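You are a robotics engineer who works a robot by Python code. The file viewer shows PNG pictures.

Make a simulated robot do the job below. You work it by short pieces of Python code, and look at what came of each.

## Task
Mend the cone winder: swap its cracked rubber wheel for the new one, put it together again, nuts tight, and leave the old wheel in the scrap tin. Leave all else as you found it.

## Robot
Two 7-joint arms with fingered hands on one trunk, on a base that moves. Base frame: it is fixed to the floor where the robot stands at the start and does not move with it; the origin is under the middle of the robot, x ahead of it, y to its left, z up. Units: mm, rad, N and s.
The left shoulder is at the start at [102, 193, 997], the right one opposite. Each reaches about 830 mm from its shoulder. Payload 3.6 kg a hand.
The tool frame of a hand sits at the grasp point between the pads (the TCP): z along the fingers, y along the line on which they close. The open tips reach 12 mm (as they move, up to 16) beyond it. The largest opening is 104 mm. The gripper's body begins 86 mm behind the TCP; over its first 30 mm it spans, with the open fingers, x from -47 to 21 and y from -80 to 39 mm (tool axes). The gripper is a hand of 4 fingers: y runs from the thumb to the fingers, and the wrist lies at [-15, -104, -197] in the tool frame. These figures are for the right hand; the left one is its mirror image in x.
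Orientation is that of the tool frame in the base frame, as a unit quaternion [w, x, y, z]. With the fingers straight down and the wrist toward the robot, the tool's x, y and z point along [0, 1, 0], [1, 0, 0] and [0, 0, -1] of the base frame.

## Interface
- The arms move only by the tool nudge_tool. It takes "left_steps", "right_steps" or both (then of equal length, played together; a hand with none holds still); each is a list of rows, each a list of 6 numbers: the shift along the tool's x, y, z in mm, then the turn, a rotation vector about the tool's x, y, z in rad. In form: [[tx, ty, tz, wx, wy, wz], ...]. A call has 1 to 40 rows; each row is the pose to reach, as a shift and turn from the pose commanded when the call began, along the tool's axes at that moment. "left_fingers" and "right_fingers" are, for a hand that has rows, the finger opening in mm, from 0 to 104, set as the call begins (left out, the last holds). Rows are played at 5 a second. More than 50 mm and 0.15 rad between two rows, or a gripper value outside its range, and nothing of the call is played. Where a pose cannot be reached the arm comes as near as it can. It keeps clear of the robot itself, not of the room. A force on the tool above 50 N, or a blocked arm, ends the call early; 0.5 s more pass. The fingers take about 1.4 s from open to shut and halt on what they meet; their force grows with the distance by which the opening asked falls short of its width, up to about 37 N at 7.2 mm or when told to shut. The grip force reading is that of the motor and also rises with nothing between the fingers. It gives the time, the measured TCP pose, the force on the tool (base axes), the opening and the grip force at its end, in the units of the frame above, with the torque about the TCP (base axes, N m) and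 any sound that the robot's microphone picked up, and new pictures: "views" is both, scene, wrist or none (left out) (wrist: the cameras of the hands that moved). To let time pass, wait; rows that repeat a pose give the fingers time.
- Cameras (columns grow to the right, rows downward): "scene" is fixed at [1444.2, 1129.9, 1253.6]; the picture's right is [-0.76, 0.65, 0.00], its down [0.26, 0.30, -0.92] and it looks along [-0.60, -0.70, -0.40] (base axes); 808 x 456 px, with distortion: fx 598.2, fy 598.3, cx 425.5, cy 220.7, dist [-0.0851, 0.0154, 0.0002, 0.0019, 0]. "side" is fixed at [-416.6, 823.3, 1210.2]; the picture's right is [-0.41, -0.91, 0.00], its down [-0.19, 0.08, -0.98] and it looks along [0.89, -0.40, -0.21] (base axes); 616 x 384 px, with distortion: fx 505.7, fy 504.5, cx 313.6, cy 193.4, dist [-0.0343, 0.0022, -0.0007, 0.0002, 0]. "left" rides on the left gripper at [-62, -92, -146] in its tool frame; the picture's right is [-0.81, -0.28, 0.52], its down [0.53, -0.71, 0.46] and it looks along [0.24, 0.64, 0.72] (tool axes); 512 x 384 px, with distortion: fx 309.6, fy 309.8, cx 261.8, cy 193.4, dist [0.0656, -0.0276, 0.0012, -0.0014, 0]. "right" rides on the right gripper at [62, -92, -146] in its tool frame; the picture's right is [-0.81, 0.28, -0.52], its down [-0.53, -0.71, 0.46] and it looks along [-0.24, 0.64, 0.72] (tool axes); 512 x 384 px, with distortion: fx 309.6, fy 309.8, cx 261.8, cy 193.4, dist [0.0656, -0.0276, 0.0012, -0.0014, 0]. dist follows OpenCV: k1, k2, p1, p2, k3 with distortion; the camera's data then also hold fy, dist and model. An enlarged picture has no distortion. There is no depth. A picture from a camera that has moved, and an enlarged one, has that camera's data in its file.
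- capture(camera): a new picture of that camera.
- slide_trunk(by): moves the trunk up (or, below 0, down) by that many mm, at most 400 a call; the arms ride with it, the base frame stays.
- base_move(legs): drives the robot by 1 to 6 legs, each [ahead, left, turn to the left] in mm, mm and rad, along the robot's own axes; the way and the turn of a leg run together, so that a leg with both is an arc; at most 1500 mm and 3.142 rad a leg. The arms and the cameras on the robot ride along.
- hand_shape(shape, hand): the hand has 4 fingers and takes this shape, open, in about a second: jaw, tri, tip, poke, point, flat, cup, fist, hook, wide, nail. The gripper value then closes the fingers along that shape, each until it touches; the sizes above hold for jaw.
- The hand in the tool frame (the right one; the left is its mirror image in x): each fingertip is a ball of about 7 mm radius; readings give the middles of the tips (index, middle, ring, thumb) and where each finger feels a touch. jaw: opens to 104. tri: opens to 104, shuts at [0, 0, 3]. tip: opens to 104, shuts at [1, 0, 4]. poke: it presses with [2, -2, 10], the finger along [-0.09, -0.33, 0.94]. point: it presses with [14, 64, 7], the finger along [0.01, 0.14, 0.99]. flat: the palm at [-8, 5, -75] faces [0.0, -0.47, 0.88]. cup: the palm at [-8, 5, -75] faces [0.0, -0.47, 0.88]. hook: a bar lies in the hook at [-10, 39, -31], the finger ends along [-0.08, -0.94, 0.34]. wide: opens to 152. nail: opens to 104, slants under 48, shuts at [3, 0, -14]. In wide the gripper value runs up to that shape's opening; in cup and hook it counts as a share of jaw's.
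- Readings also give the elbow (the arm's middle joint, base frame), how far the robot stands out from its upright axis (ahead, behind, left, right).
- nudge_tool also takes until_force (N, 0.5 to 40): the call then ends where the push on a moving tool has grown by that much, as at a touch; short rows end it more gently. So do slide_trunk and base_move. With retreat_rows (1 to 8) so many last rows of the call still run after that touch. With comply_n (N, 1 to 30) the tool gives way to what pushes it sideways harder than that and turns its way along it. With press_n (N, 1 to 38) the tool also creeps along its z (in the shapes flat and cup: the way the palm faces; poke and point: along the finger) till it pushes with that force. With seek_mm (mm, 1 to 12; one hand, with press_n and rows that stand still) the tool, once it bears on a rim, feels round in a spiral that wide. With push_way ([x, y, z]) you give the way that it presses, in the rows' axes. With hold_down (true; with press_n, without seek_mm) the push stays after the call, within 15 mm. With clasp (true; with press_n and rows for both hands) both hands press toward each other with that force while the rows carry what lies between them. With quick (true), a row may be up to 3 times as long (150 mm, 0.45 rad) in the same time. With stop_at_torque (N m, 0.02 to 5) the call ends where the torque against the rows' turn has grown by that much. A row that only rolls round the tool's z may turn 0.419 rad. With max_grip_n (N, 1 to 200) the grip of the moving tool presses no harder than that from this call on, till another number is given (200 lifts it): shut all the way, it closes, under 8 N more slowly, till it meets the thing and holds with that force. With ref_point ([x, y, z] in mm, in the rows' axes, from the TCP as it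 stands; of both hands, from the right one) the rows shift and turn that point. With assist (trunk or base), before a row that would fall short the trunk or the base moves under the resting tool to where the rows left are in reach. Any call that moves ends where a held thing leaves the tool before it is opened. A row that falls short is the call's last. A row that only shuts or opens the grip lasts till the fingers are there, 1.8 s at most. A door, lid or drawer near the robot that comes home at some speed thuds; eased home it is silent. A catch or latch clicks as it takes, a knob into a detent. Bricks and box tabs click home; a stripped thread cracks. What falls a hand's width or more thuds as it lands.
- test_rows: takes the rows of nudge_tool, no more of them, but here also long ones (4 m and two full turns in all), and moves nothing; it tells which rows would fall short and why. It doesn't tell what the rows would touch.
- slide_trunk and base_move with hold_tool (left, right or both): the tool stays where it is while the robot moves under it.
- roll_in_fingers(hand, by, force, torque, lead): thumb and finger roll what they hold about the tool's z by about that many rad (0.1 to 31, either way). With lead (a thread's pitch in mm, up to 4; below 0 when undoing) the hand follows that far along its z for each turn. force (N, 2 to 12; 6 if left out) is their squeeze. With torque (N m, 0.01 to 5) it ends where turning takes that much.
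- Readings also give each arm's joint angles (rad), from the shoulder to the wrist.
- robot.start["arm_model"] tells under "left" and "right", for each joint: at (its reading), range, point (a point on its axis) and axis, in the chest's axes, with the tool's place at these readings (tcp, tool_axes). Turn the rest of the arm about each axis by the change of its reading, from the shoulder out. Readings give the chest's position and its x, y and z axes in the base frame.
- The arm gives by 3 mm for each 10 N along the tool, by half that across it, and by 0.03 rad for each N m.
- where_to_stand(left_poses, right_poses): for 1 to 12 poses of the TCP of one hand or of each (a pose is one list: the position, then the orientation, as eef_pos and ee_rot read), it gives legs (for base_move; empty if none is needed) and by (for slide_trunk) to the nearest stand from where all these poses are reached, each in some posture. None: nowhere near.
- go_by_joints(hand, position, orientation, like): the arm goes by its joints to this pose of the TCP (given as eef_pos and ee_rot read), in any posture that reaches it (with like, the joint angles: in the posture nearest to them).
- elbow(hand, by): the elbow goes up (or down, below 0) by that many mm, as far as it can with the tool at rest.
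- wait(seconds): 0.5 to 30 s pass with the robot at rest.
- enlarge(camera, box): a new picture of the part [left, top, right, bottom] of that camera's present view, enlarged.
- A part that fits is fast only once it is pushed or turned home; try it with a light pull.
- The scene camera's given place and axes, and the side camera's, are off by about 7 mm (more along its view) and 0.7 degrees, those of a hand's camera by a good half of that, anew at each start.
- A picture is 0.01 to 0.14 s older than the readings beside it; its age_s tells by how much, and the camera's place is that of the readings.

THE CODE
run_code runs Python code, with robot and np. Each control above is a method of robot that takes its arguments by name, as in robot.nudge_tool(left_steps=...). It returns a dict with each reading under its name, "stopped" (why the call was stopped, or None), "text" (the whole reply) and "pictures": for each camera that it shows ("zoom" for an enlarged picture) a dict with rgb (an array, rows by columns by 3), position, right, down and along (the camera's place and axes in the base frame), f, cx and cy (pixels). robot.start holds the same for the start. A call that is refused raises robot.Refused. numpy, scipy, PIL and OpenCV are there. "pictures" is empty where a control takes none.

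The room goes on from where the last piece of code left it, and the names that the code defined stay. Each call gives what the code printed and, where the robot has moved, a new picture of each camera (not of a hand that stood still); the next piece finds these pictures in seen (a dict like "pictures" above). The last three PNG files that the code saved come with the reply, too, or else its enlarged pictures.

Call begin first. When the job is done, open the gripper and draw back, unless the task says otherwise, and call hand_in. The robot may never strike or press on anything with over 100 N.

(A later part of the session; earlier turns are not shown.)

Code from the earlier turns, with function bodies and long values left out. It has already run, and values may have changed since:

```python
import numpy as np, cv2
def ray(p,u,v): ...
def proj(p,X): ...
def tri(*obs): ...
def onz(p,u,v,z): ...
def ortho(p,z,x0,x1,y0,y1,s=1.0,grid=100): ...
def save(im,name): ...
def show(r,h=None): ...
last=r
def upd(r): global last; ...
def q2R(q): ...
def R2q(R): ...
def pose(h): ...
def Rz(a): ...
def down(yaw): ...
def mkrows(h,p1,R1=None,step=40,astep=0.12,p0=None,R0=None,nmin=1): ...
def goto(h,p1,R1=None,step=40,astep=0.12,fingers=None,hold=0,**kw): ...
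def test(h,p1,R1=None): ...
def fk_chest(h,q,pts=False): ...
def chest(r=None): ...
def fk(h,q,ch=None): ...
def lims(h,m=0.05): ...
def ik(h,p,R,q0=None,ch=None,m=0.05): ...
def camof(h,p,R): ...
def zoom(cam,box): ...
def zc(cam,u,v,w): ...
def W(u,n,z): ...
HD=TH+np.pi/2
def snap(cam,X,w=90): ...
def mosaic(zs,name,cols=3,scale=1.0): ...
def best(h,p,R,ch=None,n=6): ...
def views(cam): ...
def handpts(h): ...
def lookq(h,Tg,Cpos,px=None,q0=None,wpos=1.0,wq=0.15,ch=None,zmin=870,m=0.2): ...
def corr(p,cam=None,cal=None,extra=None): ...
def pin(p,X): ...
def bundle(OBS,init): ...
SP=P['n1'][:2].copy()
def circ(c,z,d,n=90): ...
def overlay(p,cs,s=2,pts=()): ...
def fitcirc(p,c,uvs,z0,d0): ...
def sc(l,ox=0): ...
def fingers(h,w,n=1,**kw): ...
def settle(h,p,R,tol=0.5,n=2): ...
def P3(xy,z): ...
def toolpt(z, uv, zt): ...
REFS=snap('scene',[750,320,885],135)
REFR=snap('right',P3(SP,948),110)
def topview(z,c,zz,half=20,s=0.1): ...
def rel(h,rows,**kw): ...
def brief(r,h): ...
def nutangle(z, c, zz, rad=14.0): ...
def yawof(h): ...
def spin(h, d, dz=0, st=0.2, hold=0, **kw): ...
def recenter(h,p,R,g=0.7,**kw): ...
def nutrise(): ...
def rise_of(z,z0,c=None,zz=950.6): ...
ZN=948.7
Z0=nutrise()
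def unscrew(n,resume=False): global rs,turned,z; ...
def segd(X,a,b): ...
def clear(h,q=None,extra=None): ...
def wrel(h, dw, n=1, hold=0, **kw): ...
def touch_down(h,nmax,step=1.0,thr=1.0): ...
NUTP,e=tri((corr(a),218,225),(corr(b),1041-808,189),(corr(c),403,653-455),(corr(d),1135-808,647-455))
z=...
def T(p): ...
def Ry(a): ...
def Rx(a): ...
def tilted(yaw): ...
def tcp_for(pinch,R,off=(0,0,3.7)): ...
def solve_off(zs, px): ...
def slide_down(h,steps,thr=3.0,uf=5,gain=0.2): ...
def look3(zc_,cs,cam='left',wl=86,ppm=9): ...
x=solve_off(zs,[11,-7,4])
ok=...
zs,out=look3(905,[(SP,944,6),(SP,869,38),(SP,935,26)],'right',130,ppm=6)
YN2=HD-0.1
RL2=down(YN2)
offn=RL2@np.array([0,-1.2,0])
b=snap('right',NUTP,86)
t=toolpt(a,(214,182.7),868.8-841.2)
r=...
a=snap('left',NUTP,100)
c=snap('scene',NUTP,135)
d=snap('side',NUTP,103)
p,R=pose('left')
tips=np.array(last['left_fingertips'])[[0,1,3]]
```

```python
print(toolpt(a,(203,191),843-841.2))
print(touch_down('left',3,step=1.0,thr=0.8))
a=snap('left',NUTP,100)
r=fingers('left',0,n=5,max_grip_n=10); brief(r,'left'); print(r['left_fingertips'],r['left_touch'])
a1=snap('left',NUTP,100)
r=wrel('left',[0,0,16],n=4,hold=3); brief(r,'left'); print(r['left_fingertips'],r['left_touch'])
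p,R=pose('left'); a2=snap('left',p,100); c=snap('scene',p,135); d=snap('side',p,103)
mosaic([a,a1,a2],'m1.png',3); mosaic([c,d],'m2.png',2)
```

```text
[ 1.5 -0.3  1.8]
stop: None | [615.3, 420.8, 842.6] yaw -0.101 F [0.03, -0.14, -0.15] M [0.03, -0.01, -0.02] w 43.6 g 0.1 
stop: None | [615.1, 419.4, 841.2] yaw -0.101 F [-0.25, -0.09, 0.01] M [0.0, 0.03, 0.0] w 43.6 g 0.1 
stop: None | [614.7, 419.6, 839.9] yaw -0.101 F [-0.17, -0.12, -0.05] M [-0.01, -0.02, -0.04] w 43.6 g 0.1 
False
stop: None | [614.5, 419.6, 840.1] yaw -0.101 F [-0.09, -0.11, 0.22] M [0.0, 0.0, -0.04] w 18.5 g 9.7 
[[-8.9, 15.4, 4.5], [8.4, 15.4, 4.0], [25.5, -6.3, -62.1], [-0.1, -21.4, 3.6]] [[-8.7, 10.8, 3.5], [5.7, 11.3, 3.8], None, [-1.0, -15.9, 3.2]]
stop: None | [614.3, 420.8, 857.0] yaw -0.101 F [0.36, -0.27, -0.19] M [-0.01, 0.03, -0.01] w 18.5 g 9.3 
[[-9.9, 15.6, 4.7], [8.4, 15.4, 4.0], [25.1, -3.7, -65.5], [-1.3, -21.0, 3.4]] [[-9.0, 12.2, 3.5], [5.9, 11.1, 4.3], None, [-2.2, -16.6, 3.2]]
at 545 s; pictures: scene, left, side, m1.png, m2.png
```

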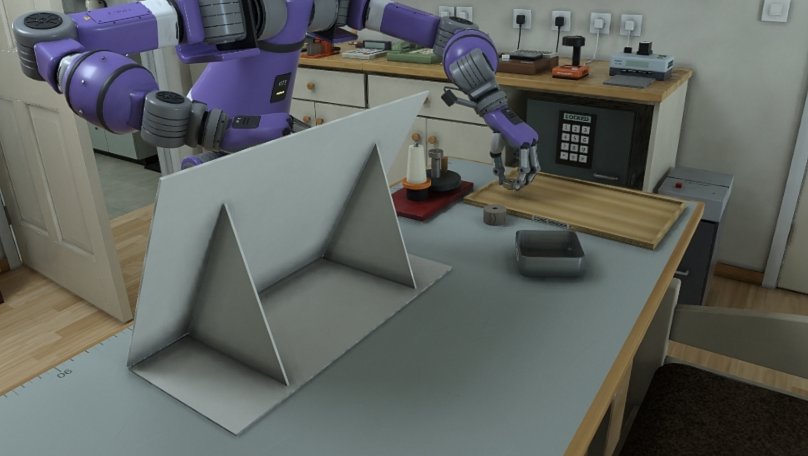

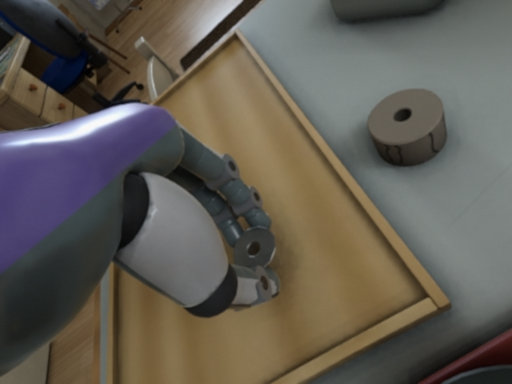

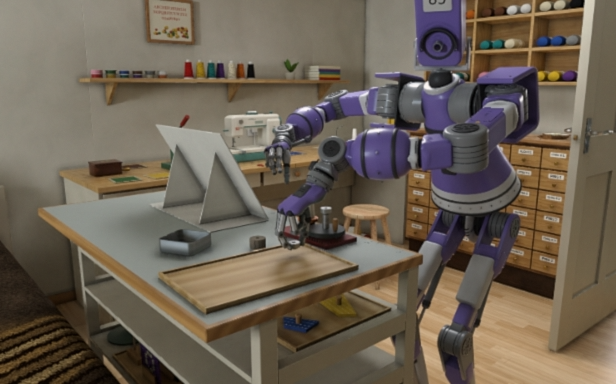

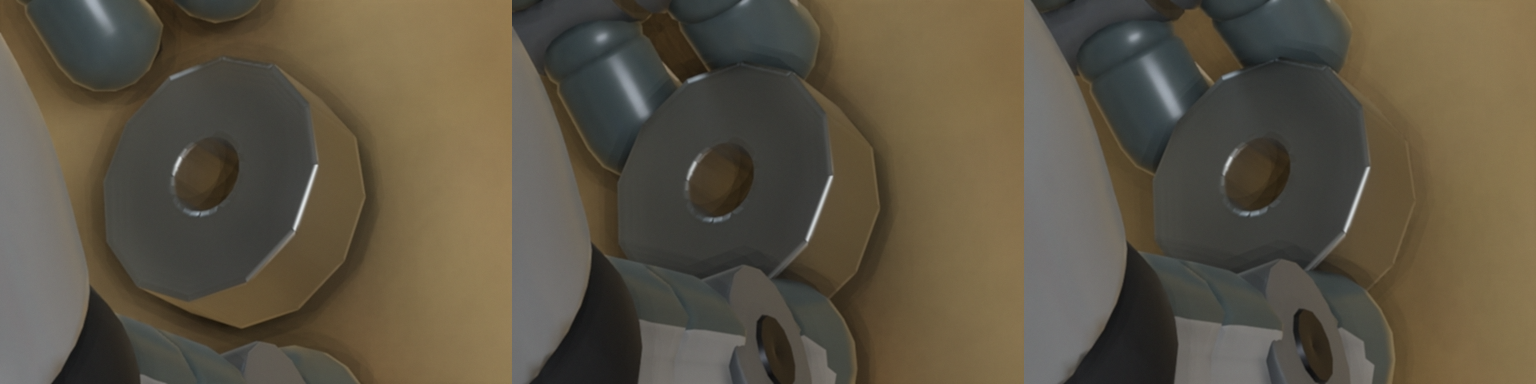

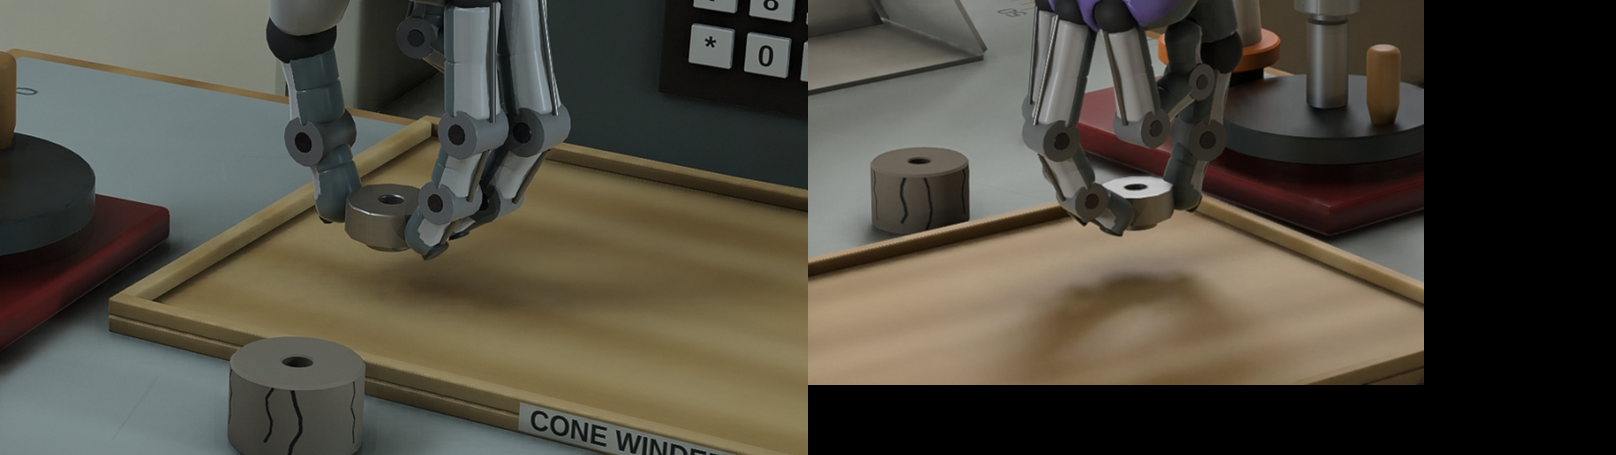

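```python
tn=toolpt(a2,(1256-1024,176),-1.2); print(tn)
RL3=down(HD); offn=RL3@np.array([tn[0],tn[1],0])
r=goto('left',P3(NUTP,990)-offn,RL3,step=25)
r=goto('left',P3(SP,990)-offn,RL3,step=25); r=recenter('left',P3(SP,990)-offn,RL3,g=0.7); brief(r,'left')
pa=P3(SP,962)-offn
r=goto('left',pa,RL3,step=6,until_force=3); r=recenter('left',pa,RL3,g=0.5); brief(r,'left'); print(pa,last['left_joint angles'])
def look3(zc_,cs,cam='left',wl=86,ppm=9,hh=240):
    zs=[snap(cam,P3(SP,zc_),wl),snap('side',P3(SP,zc_),103),snap('scene',P3(SP,zc_),135)]
    out=[]
    for z in zs:
        pc=corr(z); u,v=proj(pc,P3(SP,zc_)); k=pc['f']/((P3(SP,zc_)-pc['position'])@pc['along'])
        s=ppm/k; im=overlay(z,cs,s); u=int((u+0.5)*s);v=int((v+0.5)*s)
        im=cv2.copyMakeBorder(im,400,400,400,400,cv2.BORDER_CONSTANT); out.append(im[v+400-hh:v+400+hh,u+140:u+660])
    return zs,out
zs,out=look3(950,[(SP,944,6),(SP,963.2,29),(SP,963.2,9),(SP,952,29),(SP,935,26)],'right',86,ppm=9)
mosaic(out,'m1.png',3)
```

```text
[-2.6 -1.  -1.2]
stop: None | [766.0, 320.9, 990.5] yaw -0.004 F [-0.3, -0.5, -0.4] M [0.01, 0.03, 0.0] w 18.5 g 9.3 
stop: None | [767.6, 320.5, 964.0] yaw 0.004 F [0.8, 0.8, -0.8] M [0.01, 0.0, 0.01] w 18.5 g 10.8 
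[765.93766305 320.38943671 962.        ] [1.983, 0.058, -1.48, 1.728, 0.846, -1.695, 1.571]
at 551 s; pictures: scene, left, side, m1.png
```

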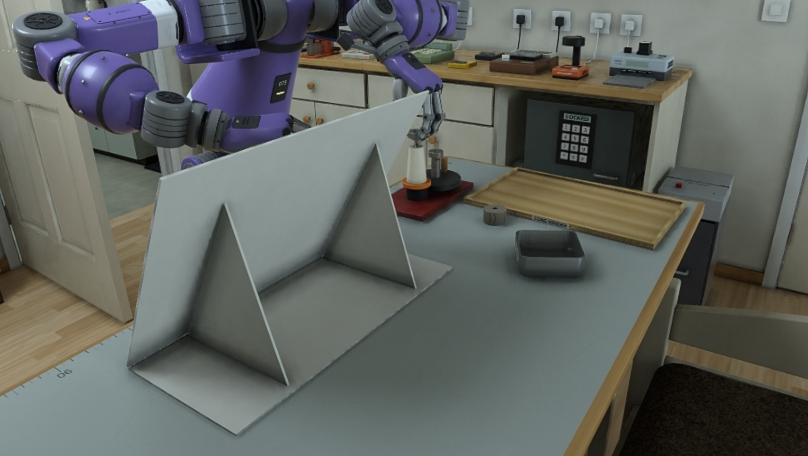

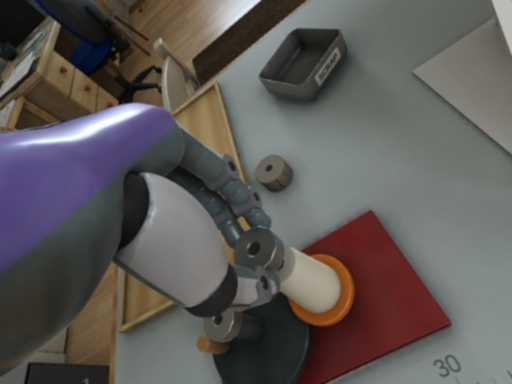

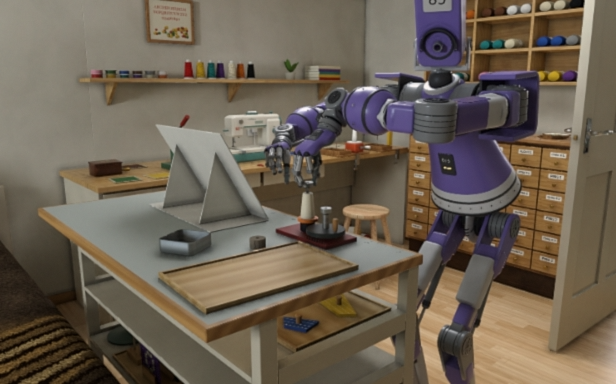

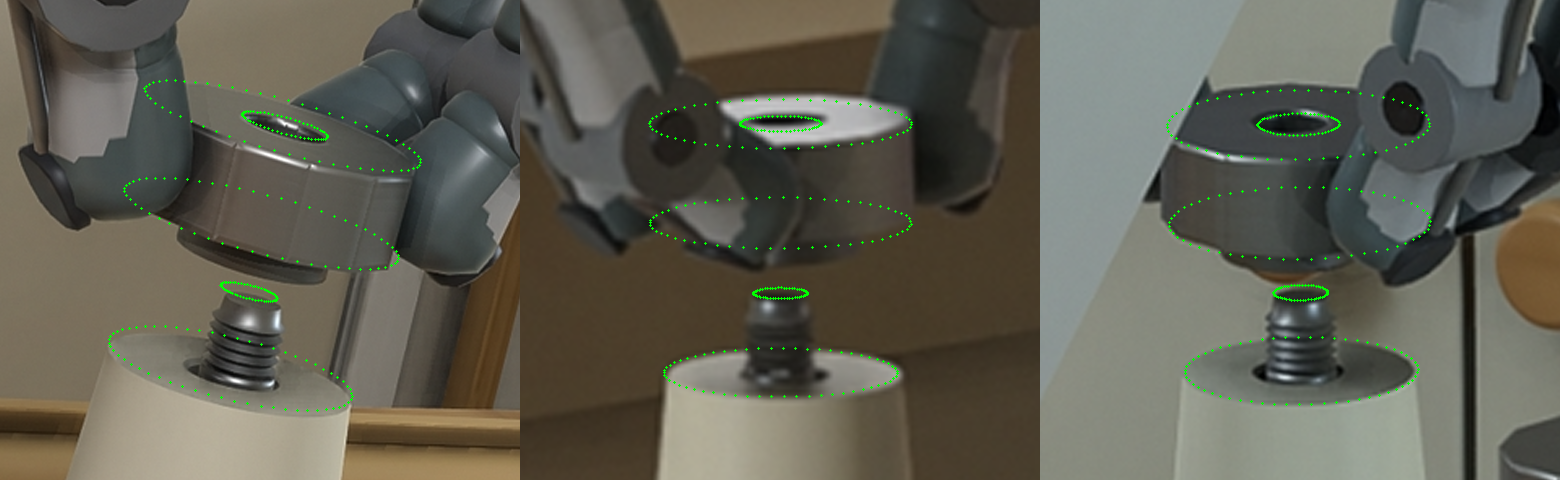

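```python
x=solve_off(zs,[-3,4,-6])
r=wrel('left',[-x[0],-x[1],0],hold=3); brief(r,'left')
ok=slide_down('left',[3,2,1.5,1.5,1,1,1,1,1,1],thr=1.8); print(ok, rise_of(nutrise(),Z0))
zs,out=look3(945,[(SP,954.3,29),(SP,954.3,9),(SP,935,26)],'right',86,ppm=9)
mosaic(out,'m1.png',3)
```

```text
offset [ 0.38 -0.58] res [-0.06 -0.06  0.  ]
stop: None | [765.8, 321.5, 962.3] yaw 0.004 F [-0.11, -0.27, -0.13] M [0.02, -0.03, 0.04] w 18.5 g 9.6 
stop: None | [767.2, 321.0, 959.3] yaw 0.004 F [0.03, -0.06, -0.51] M [-0.01, 0.01, 0.0] w 18.5 g 10.0 
stop: None | [765.6, 320.3, 957.8] yaw 0.004 F [0.12, 0.11, -0.26] M [-0.02, 0.02, -0.01] w 18.5 g 9.8 
stop: None | [766.6, 320.6, 954.5] yaw 0.004 F [-0.06, 1.18, -0.21] M [0.01, -0.03, 0.03] w 18.5 g 9.7 
stop: None | [766.1, 320.7, 954.0] yaw 0.004 F [0.24, 0.99, -0.2] M [0.01, -0.01, -0.01] w 18.5 g 10.2 
stop: None | [766.2, 322.1, 953.9] yaw 0.004 F [1.21, 1.86, 0.39] M [0.01, -0.01, -0.02] w 19.0 g 9.9 
stop: None | [766.4, 322.3, 953.6] yaw 0.004 F [0.02, 0.49, 2.54] M [0.03, -0.03, -0.01] w 19.0 g 10.3 
False (np.float64(3.46), -2.8, 0.58)
at 559 s; pictures: scene, left, side, m1.png
```

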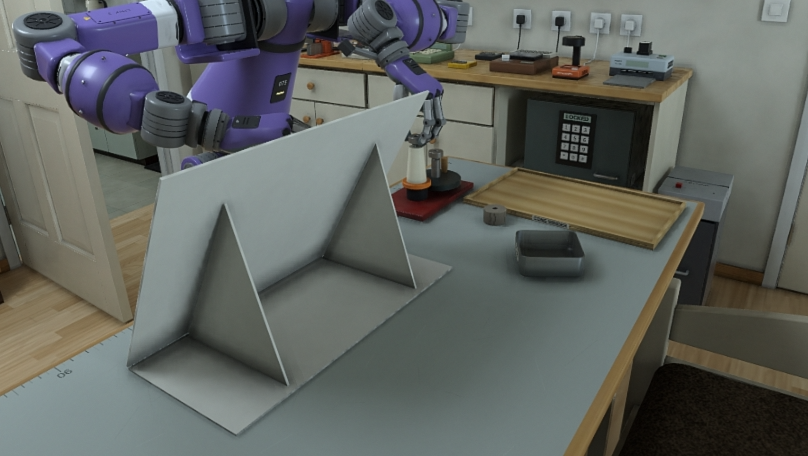

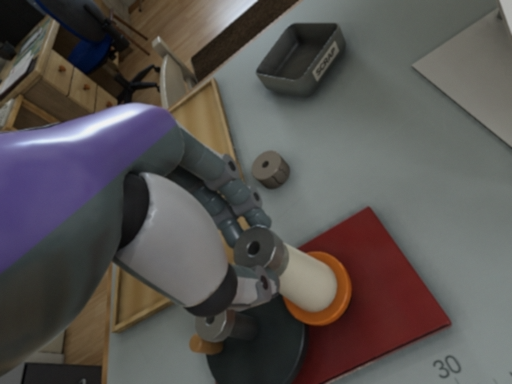

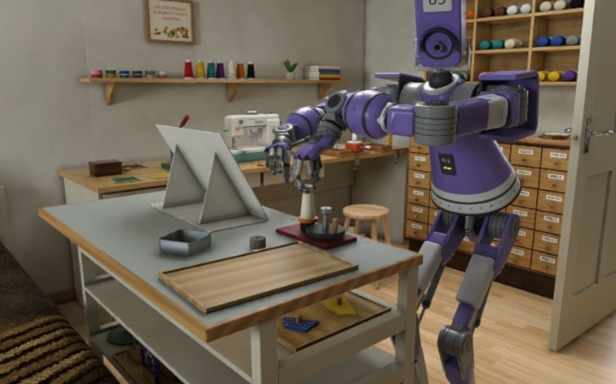

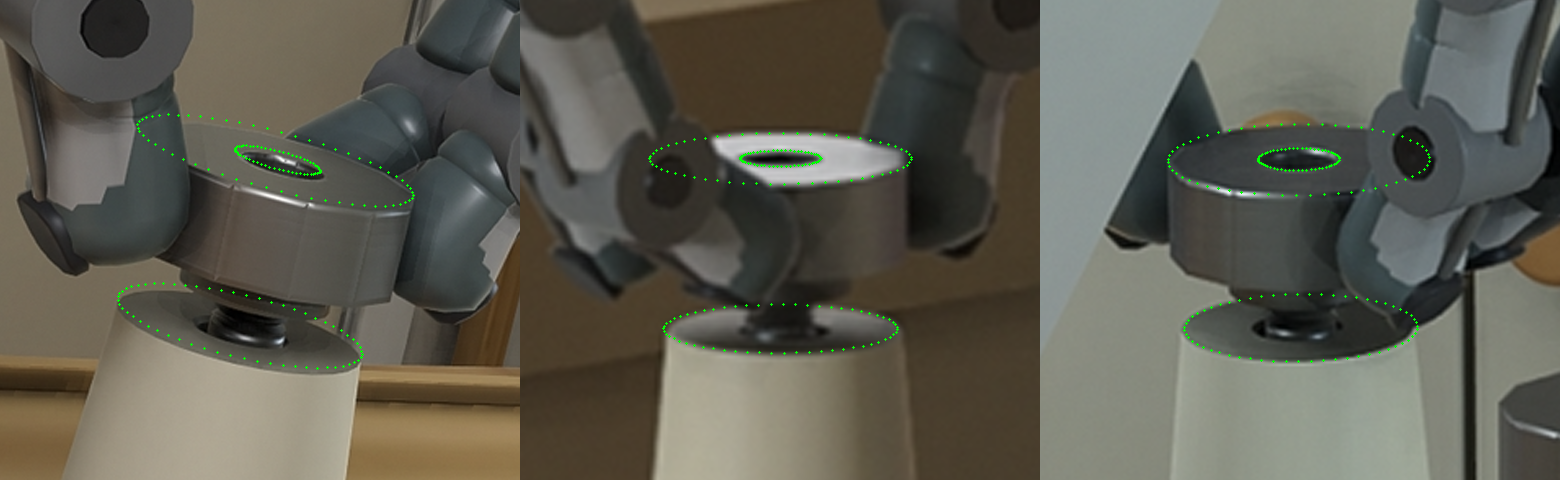

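```python
for i in range(4):
    r=spin('left',-0.33,dz=-0.15,st=0.11,hold=3,ref_point=[-2.3,-1.2,0]); brief(r,'left')
    if r['stopped'] or abs(r['left_moment'][2])>0.15: break
zs,out=look3(945,[(SP,954.3,29),(SP,954.3,9),(SP,935,26)],'right',86,ppm=9)
print(rise_of(nutrise(),Z0))
r=wrel('left',[0,0,3.5],n=3,hold=4); brief(r,'left')
print(rise_of(nutrise(),Z0))
zs,out2=look3(945,[(SP,954.3,29),(SP,954.3,9),(SP,935,26)],'right',86,ppm=9)
mosaic(out+out2,'m1.png',3)
```

```text
stop: None | [767.2, 322.6, 953.8] yaw -0.325 F [-1.73, -1.27, 1.24] M [0.01, -0.02, 0.02] w 17.9 g 9.6 
stop: None | [766.8, 323.0, 953.1] yaw -0.655 F [-0.55, -0.77, 0.44] M [0.01, 0.04, 0.0] w 19.1 g 7.9 
stop: None | [767.9, 323.0, 953.0] yaw -0.990 F [-0.36, -0.36, 0.16] M [-0.01, -0.03, 0.05] w 19.4 g 9.3 
stop: None | [768.0, 323.4, 953.1] yaw -1.320 F [0.07, 0.06, 0.19] M [0.02, -0.01, 0.05] w 19.4 g 10.4 
(np.float64(13.93), -10.5, 0.5)
stop: None | [768.4, 323.2, 953.8] yaw -1.316 F [-0.34, 0.15, -5.76] M [0.0, -0.02, -0.02] w 19.0 g 9.8 
(np.float64(15.11), -10.5, 0.51)
at 566 s; pictures: scene, left, side, m1.png
```

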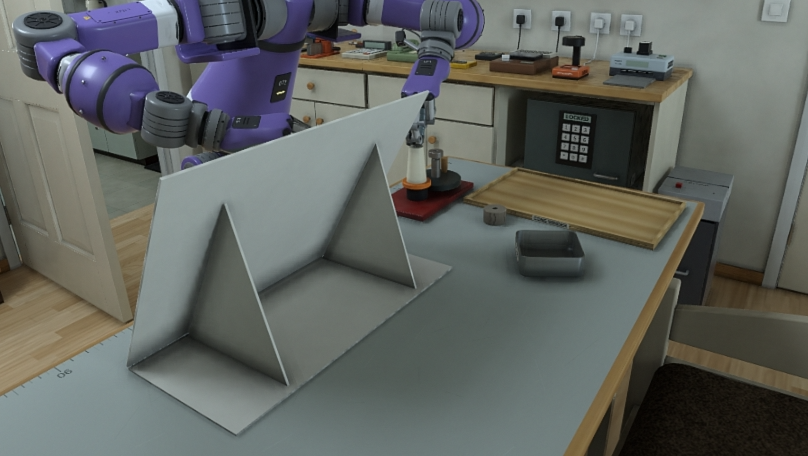

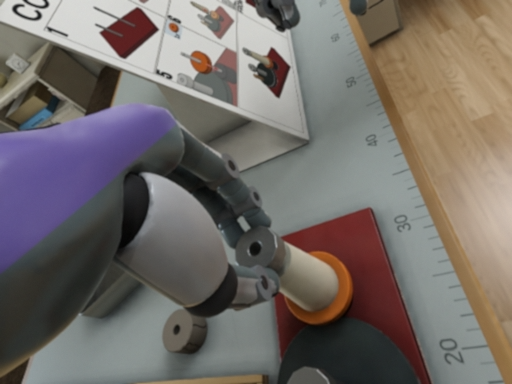

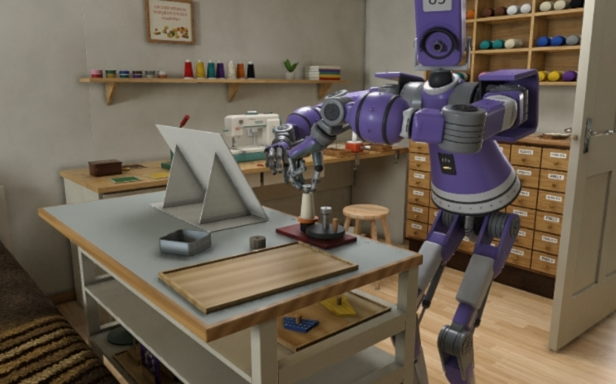

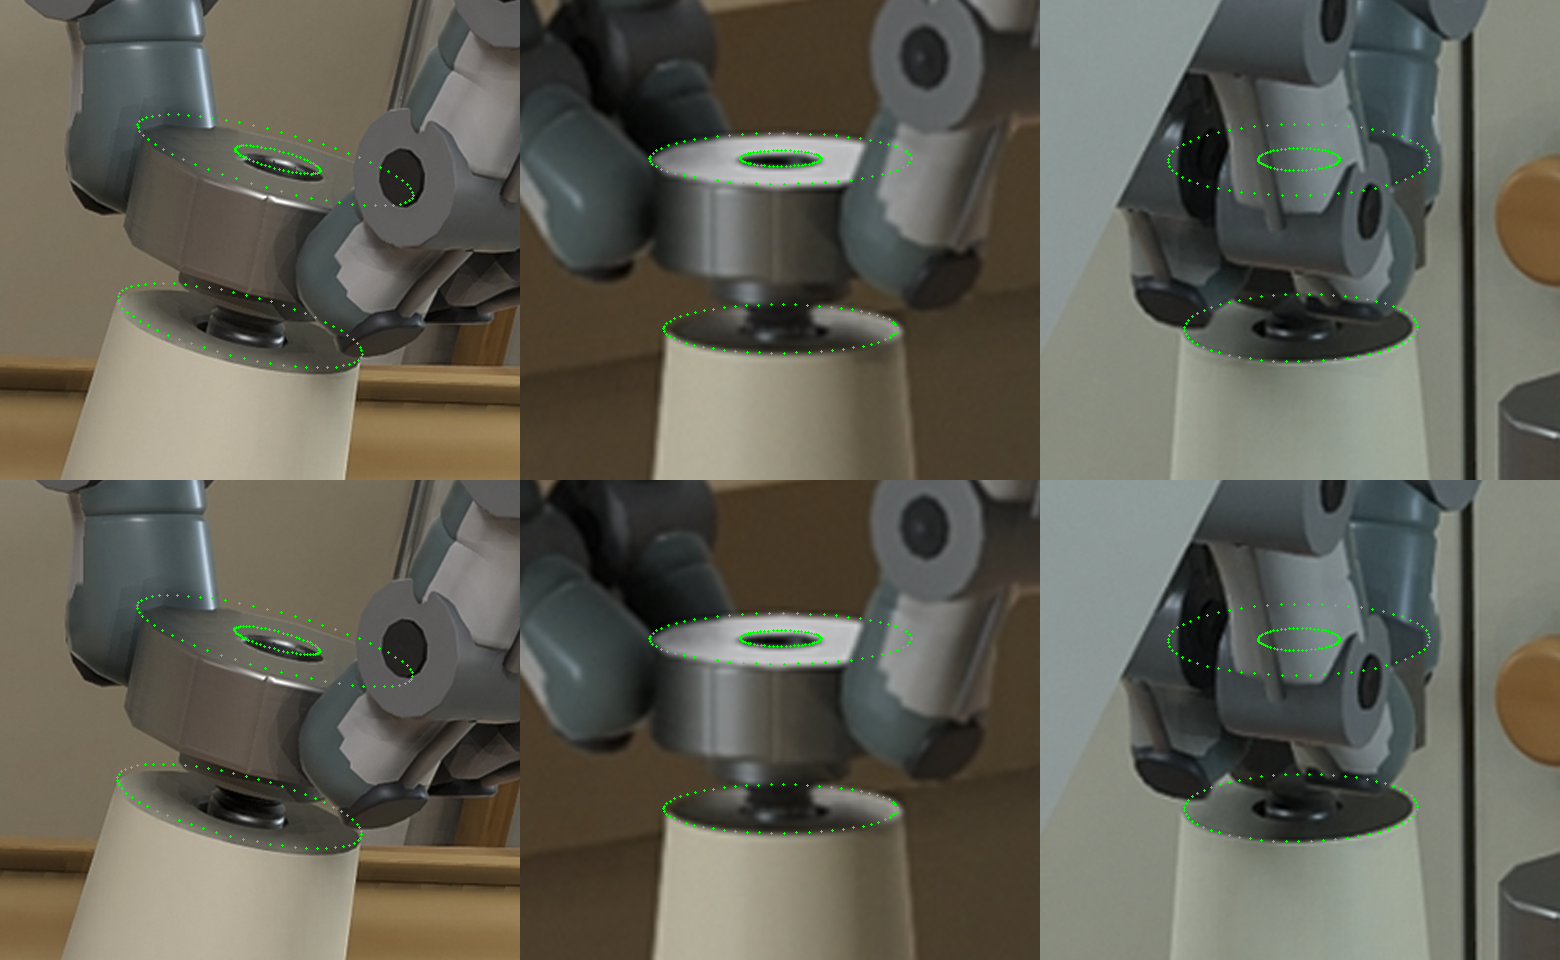

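```python
r=wrel('left',[0,0,-3],n=2)
cur=3.4
def regrip_pos(y0=0.0):
    R=down(HD+y0); return P3(SP,ZN+cur+0.3)-R@np.array([0,-1.0,0]),R
def screw(n):
    global cur,z
    for k in range(n):
        r=fingers('left',42)
        r=spin('left',0-yawof('left'),st=0.3)
        z=nutrise(); r2=rise_of(z,Z0)
        r=recenter('left',*regrip_pos(),g=0.7)
        r=fingers('left',0,n=2,max_grip_n=10)
        r=spin('left',-1.3,dz=-0.26,st=0.16,hold=2,ref_point=[0,-1.0,0],stop_at_torque=0.12); cur-=0.255
        print('rise before',r2,'est',round(cur,2),end=' '); brief(r,'left')
        if r['stopped']: return 'stop'
    return 'more'
print(screw(7))
zs,out=look3(945,[(SP,950.6,29),(SP,950.6,9),(SP,935,26)],'right',86,ppm=9); mosaic(out,'m1.png',3)
```

```text
rise before (np.float64(3.23), -3.2, 0.59) est 3.15 stop: None | [770.8, 320.5, 952.1] yaw -1.297 F [-0.83, -0.67, 0.51] M [-0.02, 0.01, 0.04] w 22.1 g 6.7 
rise before (np.float64(3.07), -7.2, 0.55) est 2.89 stop: None | [768.8, 321.2, 950.2] yaw -1.307 F [0.17, -0.3, -0.37] M [0.01, 0.02, 0.02] w 20.5 g 10.0 
rise before (np.float64(2.67), -4.0, 0.41) est 2.64 stop: None | [768.4, 321.7, 951.3] yaw -1.304 F [-2.36, 2.75, 0.71] M [-0.01, 0.04, 0.04] w 19.4 g 10.0 
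rise before (np.float64(2.44), -3.0, 0.63) est 2.38 stop: None | [768.9, 321.0, 950.0] yaw -1.302 F [-0.75, 0.56, 0.05] M [0.0, 0.01, 0.03] w 18.9 g 9.8 
rise before (np.float64(2.2), -2.8, 0.65) est 2.13 stop: None | [770.9, 321.4, 951.2] yaw -1.302 F [-2.8, -0.51, -0.02] M [-0.01, 0.06, 0.0] w 23.5 g 9.9 
rise before (np.float64(1.97), -3.2, 0.61) est 1.87 stop: None | [770.3, 321.3, 949.7] yaw -1.295 F [0.43, -0.48, -0.09] M [0.03, -0.01, 0.0] w 22.8 g 6.7 
rise before (np.float64(1.81), -7.5, 0.5) est 1.62 stop: None | [771.6, 321.5, 951.0] yaw -1.304 F [-0.13, -3.17, 1.01] M [-0.02, 0.04, 0.05] w 18.8 g 9.9 
more
at 621 s; pictures: scene, left, side, m1.png
```

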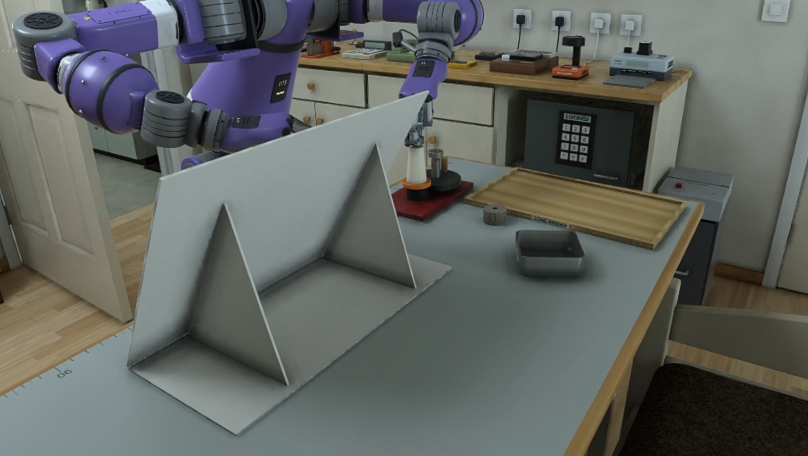

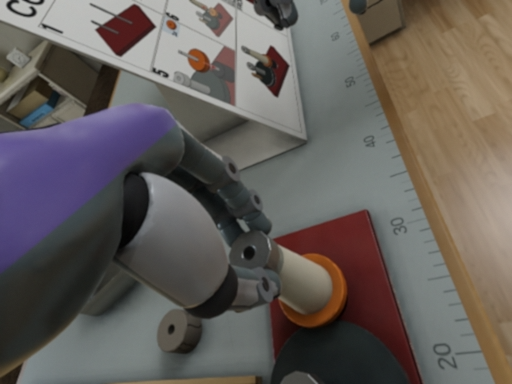

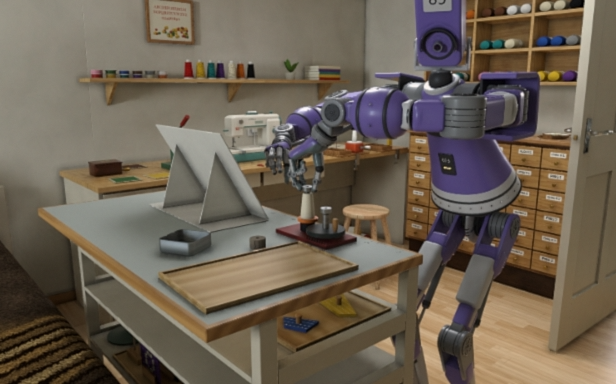

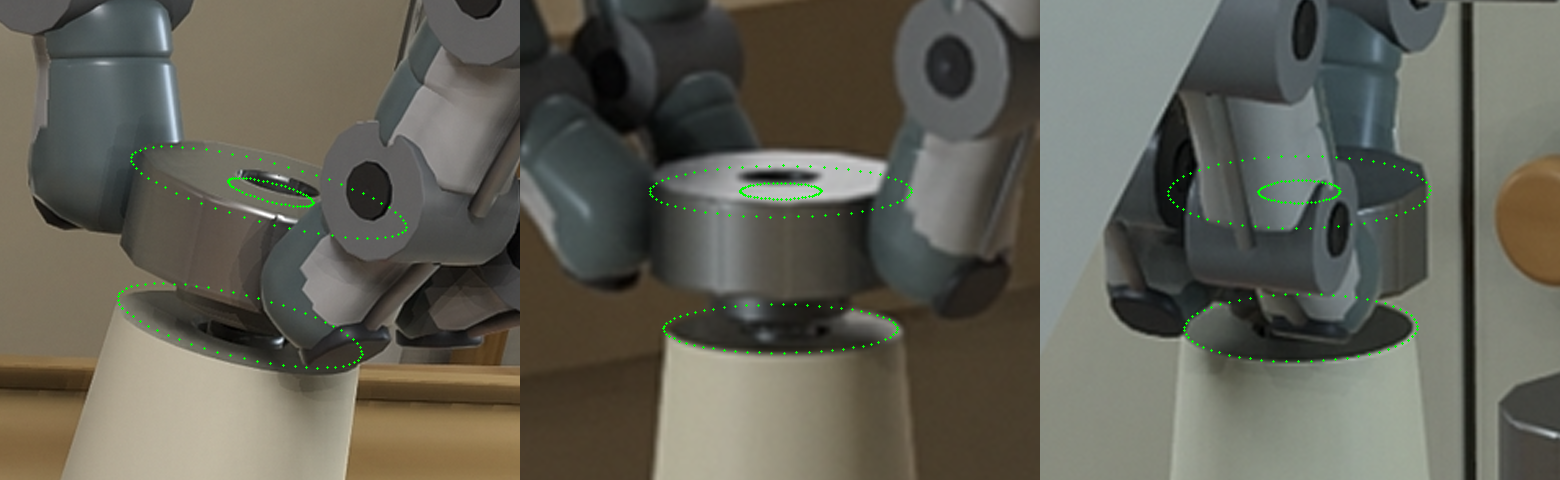

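```python
print(screw(7))
zs,out=look3(945,[(SP,950.6,29),(SP,950.6,9),(SP,935,26)],'right',86,ppm=9); mosaic(out,'m1.png',3)
```

```text
rise before (np.float64(1.57), -12.0, 0.38) est 1.36 stop: None | [769.2, 320.7, 949.3] yaw -1.307 F [-1.23, 0.3, -0.36] M [0.02, 0.0, -0.01] w 20.6 g 8.6 
rise before (np.float64(1.18), -3.5, 0.61) est 1.11 stop: None | [770.2, 321.2, 949.9] yaw -1.299 F [-0.96, -1.57, 0.57] M [-0.03, 0.03, 0.03] w 18.9 g 9.9 
rise before (np.float64(0.94), -3.2, 0.6) est 0.85 stop: None | [769.1, 320.1, 949.0] yaw -1.304 F [-1.3, 0.15, 0.49] M [0.01, -0.04, 0.04] w 20.6 g 9.7 
rise before (np.float64(0.71), -3.2, 0.6) est 0.6 stop: None | [768.9, 319.8, 949.1] yaw -1.304 F [0.56, -0.3, -0.12] M [0.02, 0.02, 0.05] w 19.7 g 10.5 
rise before (np.float64(0.55), -6.5, 0.58) est 0.34 stop: None | [769.1, 321.7, 948.5] yaw -1.299 F [0.49, -2.83, 1.14] M [0.01, 0.03, 0.03] w 19.3 g 10.0 
rise before (np.float64(0.31), -12.0, 0.4) est 0.09 stop: None | [769.5, 321.5, 947.3] yaw -1.299 F [0.6, -0.3, 0.21] M [0.02, 0.0, 0.03] w 17.6 g 10.0 
rise before (np.float64(-0.08), -2.8, 0.65) est -0.17 stop: stopped in row 9 (left hand): the torque grew by the amount asked; the commanded pose is now the measured one | [769.4, 320.8, 950.2] yaw -1.165 F [-0.7, -1.7, 1.0] M [-0.01, -0.01, 0.13] w 20.3 g 9.8 
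stop
at 674 s; pictures: scene, left, side, m1.png
```

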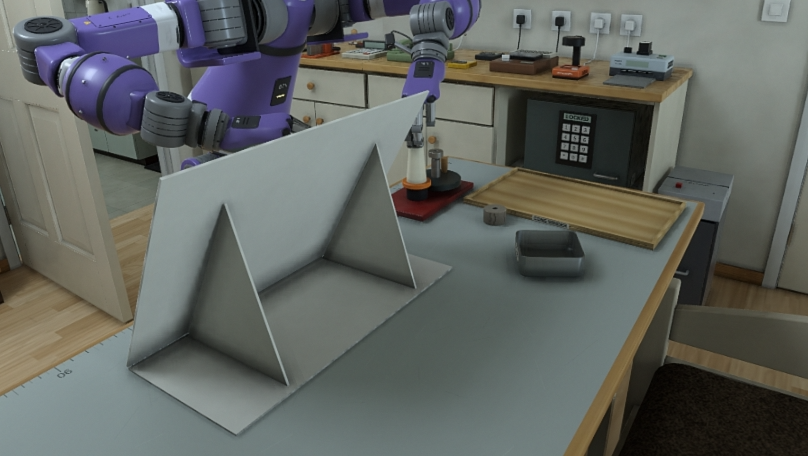

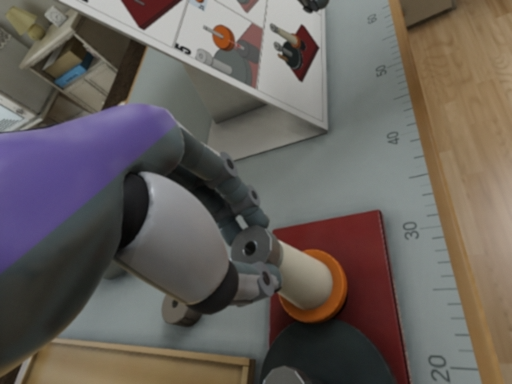

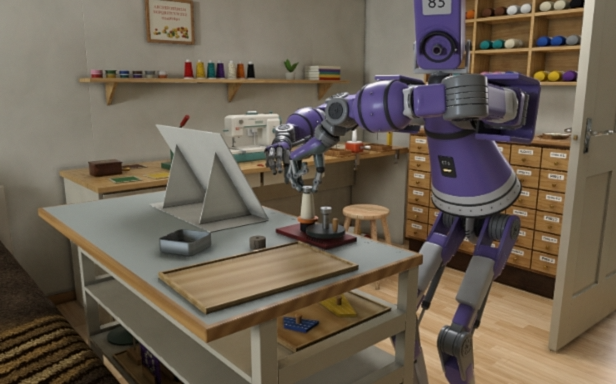

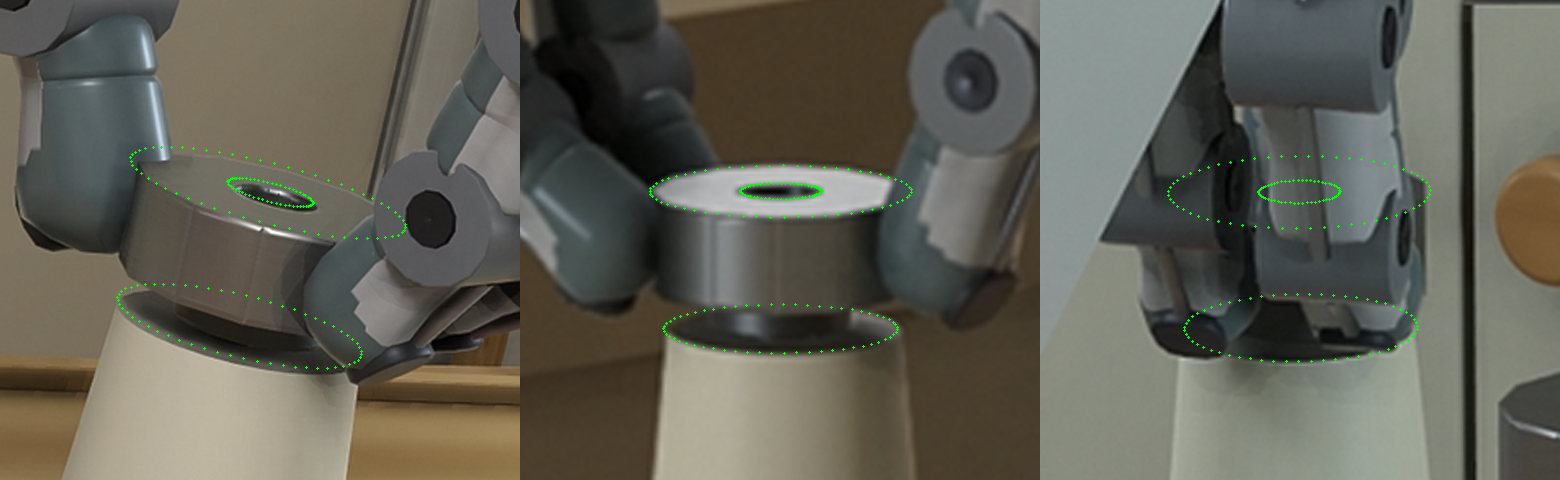

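```python
cur=0
r=fingers('left',42); r=spin('left',-0.1-yawof('left'),st=0.3)
r=recenter('left',*regrip_pos(-0.1),g=0.7); brief(r,'left')
n0=snap('left',P3(SP,948),110); print('angle',nutangle(n0,SP,950.6))
r=fingers('left',0,n=5,max_grip_n=200); r=upd(robot.wait(seconds=1.5)); brief(r,'left'); print(r['left_fingertips'],r['left_touch'])
for i in range(12):
    r=rel('left',[[0,0,0,0,0,0.03]]+[[0,0,0,0,0,0.06]]*3); brief(r,'left')
    b=snap('left',P3(SP,948),110); print('   ',nutangle(b,SP,950.6))
    if abs(r['left_moment'][2])>0.38 or r['stopped']: break
mosaic([topview(REFR,SP,950.6),topview(n0,SP,950.6),topview(b,SP,950.6)],'m1.png',3)
```

```text
stop: None | [767.4, 320.4, 948.9] yaw -0.103 F [-0.6, 0.6, 0.8] M [0.0, 0.01, -0.01] w 40.0 g 0.1 
angle (20.2, 0.45)
stop: None | [767.9, 318.2, 948.5] yaw -0.093 F [0.77, -4.12, 0.27] M [0.05, -0.01, 0.21] w 13.9 g 37.3 
[[-10.5, 16.8, 3.2], [13.4, 12.7, 2.2], [24.7, -5.8, -64.9], [-0.4, -16.9, 3.5]] [[-9.3, 13.7, 4.4], [8.6, 11.4, 2.7], None, [-0.6, -13.1, 2.8]]
stop: None | [770.0, 319.4, 949.6] yaw -0.159 F [0.15, -4.23, -0.28] M [0.04, -0.02, 0.23] w 14.8 g 36.6 
    (16.3, 0.41)
stop: None | [770.1, 319.5, 949.7] yaw -0.217 F [0.83, -3.95, 0.03] M [0.06, -0.03, 0.27] w 15.0 g 36.8 
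    (12.1, 0.29)
stop: None | [770.0, 319.5, 949.6] yaw -0.273 F [-0.05, -3.62, -0.51] M [0.05, -0.02, 0.33] w 14.9 g 37.0 
    (9.2, 0.35)
stop: stopped in row 3 (left hand): the held thing left the tool; the commanded pose is now the measured one | [772.0, 327.2, 949.9] yaw -0.301 F [4.3, 8.8, -2.8] M [0.0, 0.02, 0.07] w 4.3 g 37.1 
    (13.7, 0.46)
at 684 s; pictures: scene, left, side, m1.png
```

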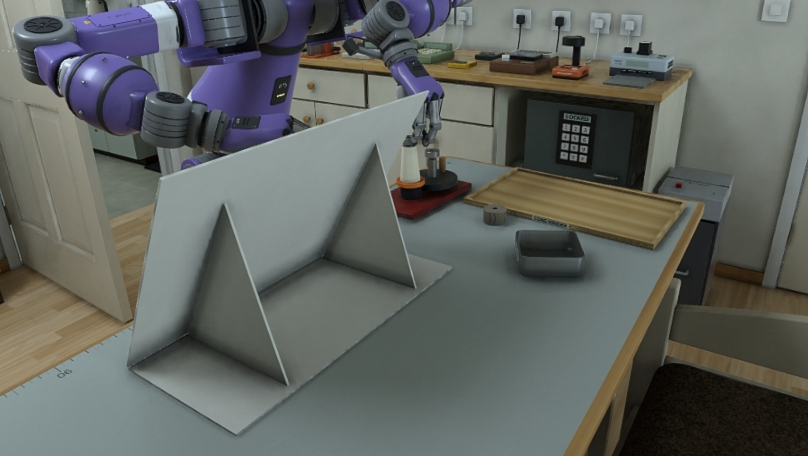

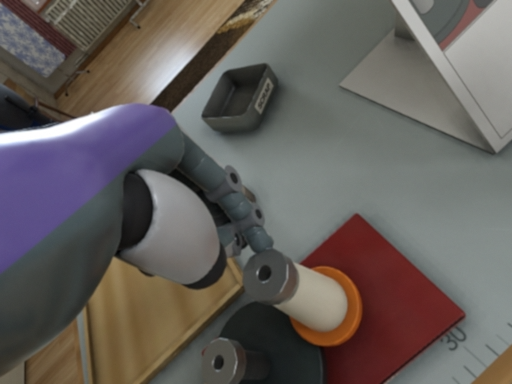

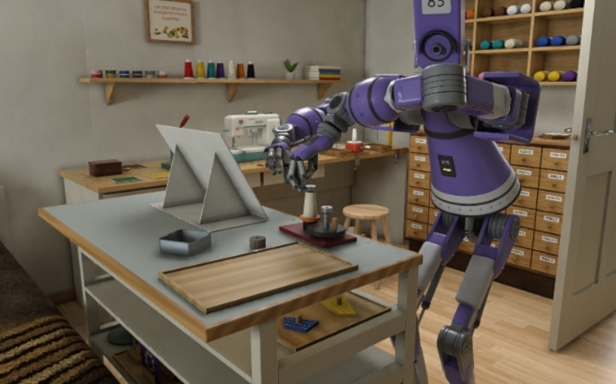

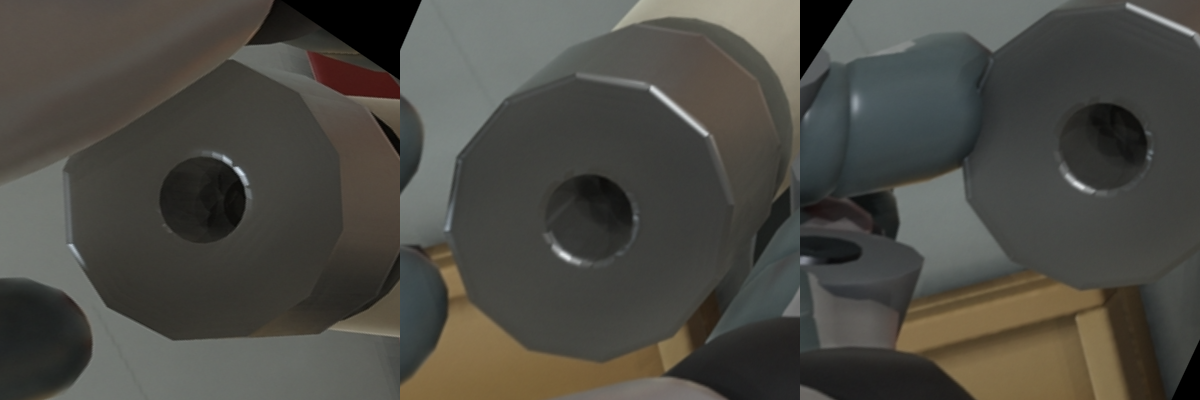

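```python
print(last['text'])
c=snap('scene',[750,320,885],135); b=snap('right',[750,320,885],220); d=snap('side',[750,320,885],103)
mosaic([REFS,c,b,d],'m1.png',2)
```

```text
clock: 684.2
left_eef_pos: [772.0, 327.2, 949.9]
left_ee_rot: [-0.001, -0.002, 1.0, 0.001]
left_wrist_force: [4.3, 8.8, -2.8]
left_moment: [0.0, 0.02, 0.07]
left_width: 4.3
left_gripper_force: 37.1
left_shape: tri
left_fingertips: [[-8.4, 2.2, 1.2], [6.6, 14.2, 3.7], [24.7, -5.8, -64.9], [6.3, 9.6, -6.3]]
left_touch: [[-6.4, -1.7, 0.8], -, -, -]
left_joint angles: [2.262, 0.119, -1.778, 1.763, 1.052, -1.232, 1.478]
left_elbow: [496.6, 112.4, 1203.3]
right_eef_pos: [991.5, 310.6, 943.8]
right_ee_rot: [-0.258, -0.389, 0.863, 0.193]
right_wrist_force: [-0.3, 0.1, 0.2]
right_moment: [0.0, -0.05, 0.03]
right_width: 57.0
right_gripper_force: 0.1
right_shape: tri
right_fingertips: [[9.3, 36.2, 3.5], [-9.0, 36.2, 4.0], [-24.8, -7.0, -55.2], [-0.4, -37.0, 2.8]]
right_joint angles: [2.201, 1.895, -2.042, 2.014, 2.834, -0.529, -1.316]
right_elbow: [1280.7, -24.7, 1131.9]
left joints allow a turn about the tool's z of: [2.443, -1.571]
trunk travel left (down, up): [-388.0, 149.0]
robot x, y, heading: [802.9, -182.5, 1.901]
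stands out: [551.0, 261.0, 260.0, 577.0]
chest position: [790.6, -130.3, 1164.9]
chest axes: [[-0.2786, 0.8268, -0.4886], [-0.9478, -0.3188, 0.0008], [-0.1551, 0.4633, 0.8725]]
stops so far: 1
stopped in row 3 (left hand): the held thing left the tool; the commanded pose is now the measured one
at 684 s; pictures: m1.png
```

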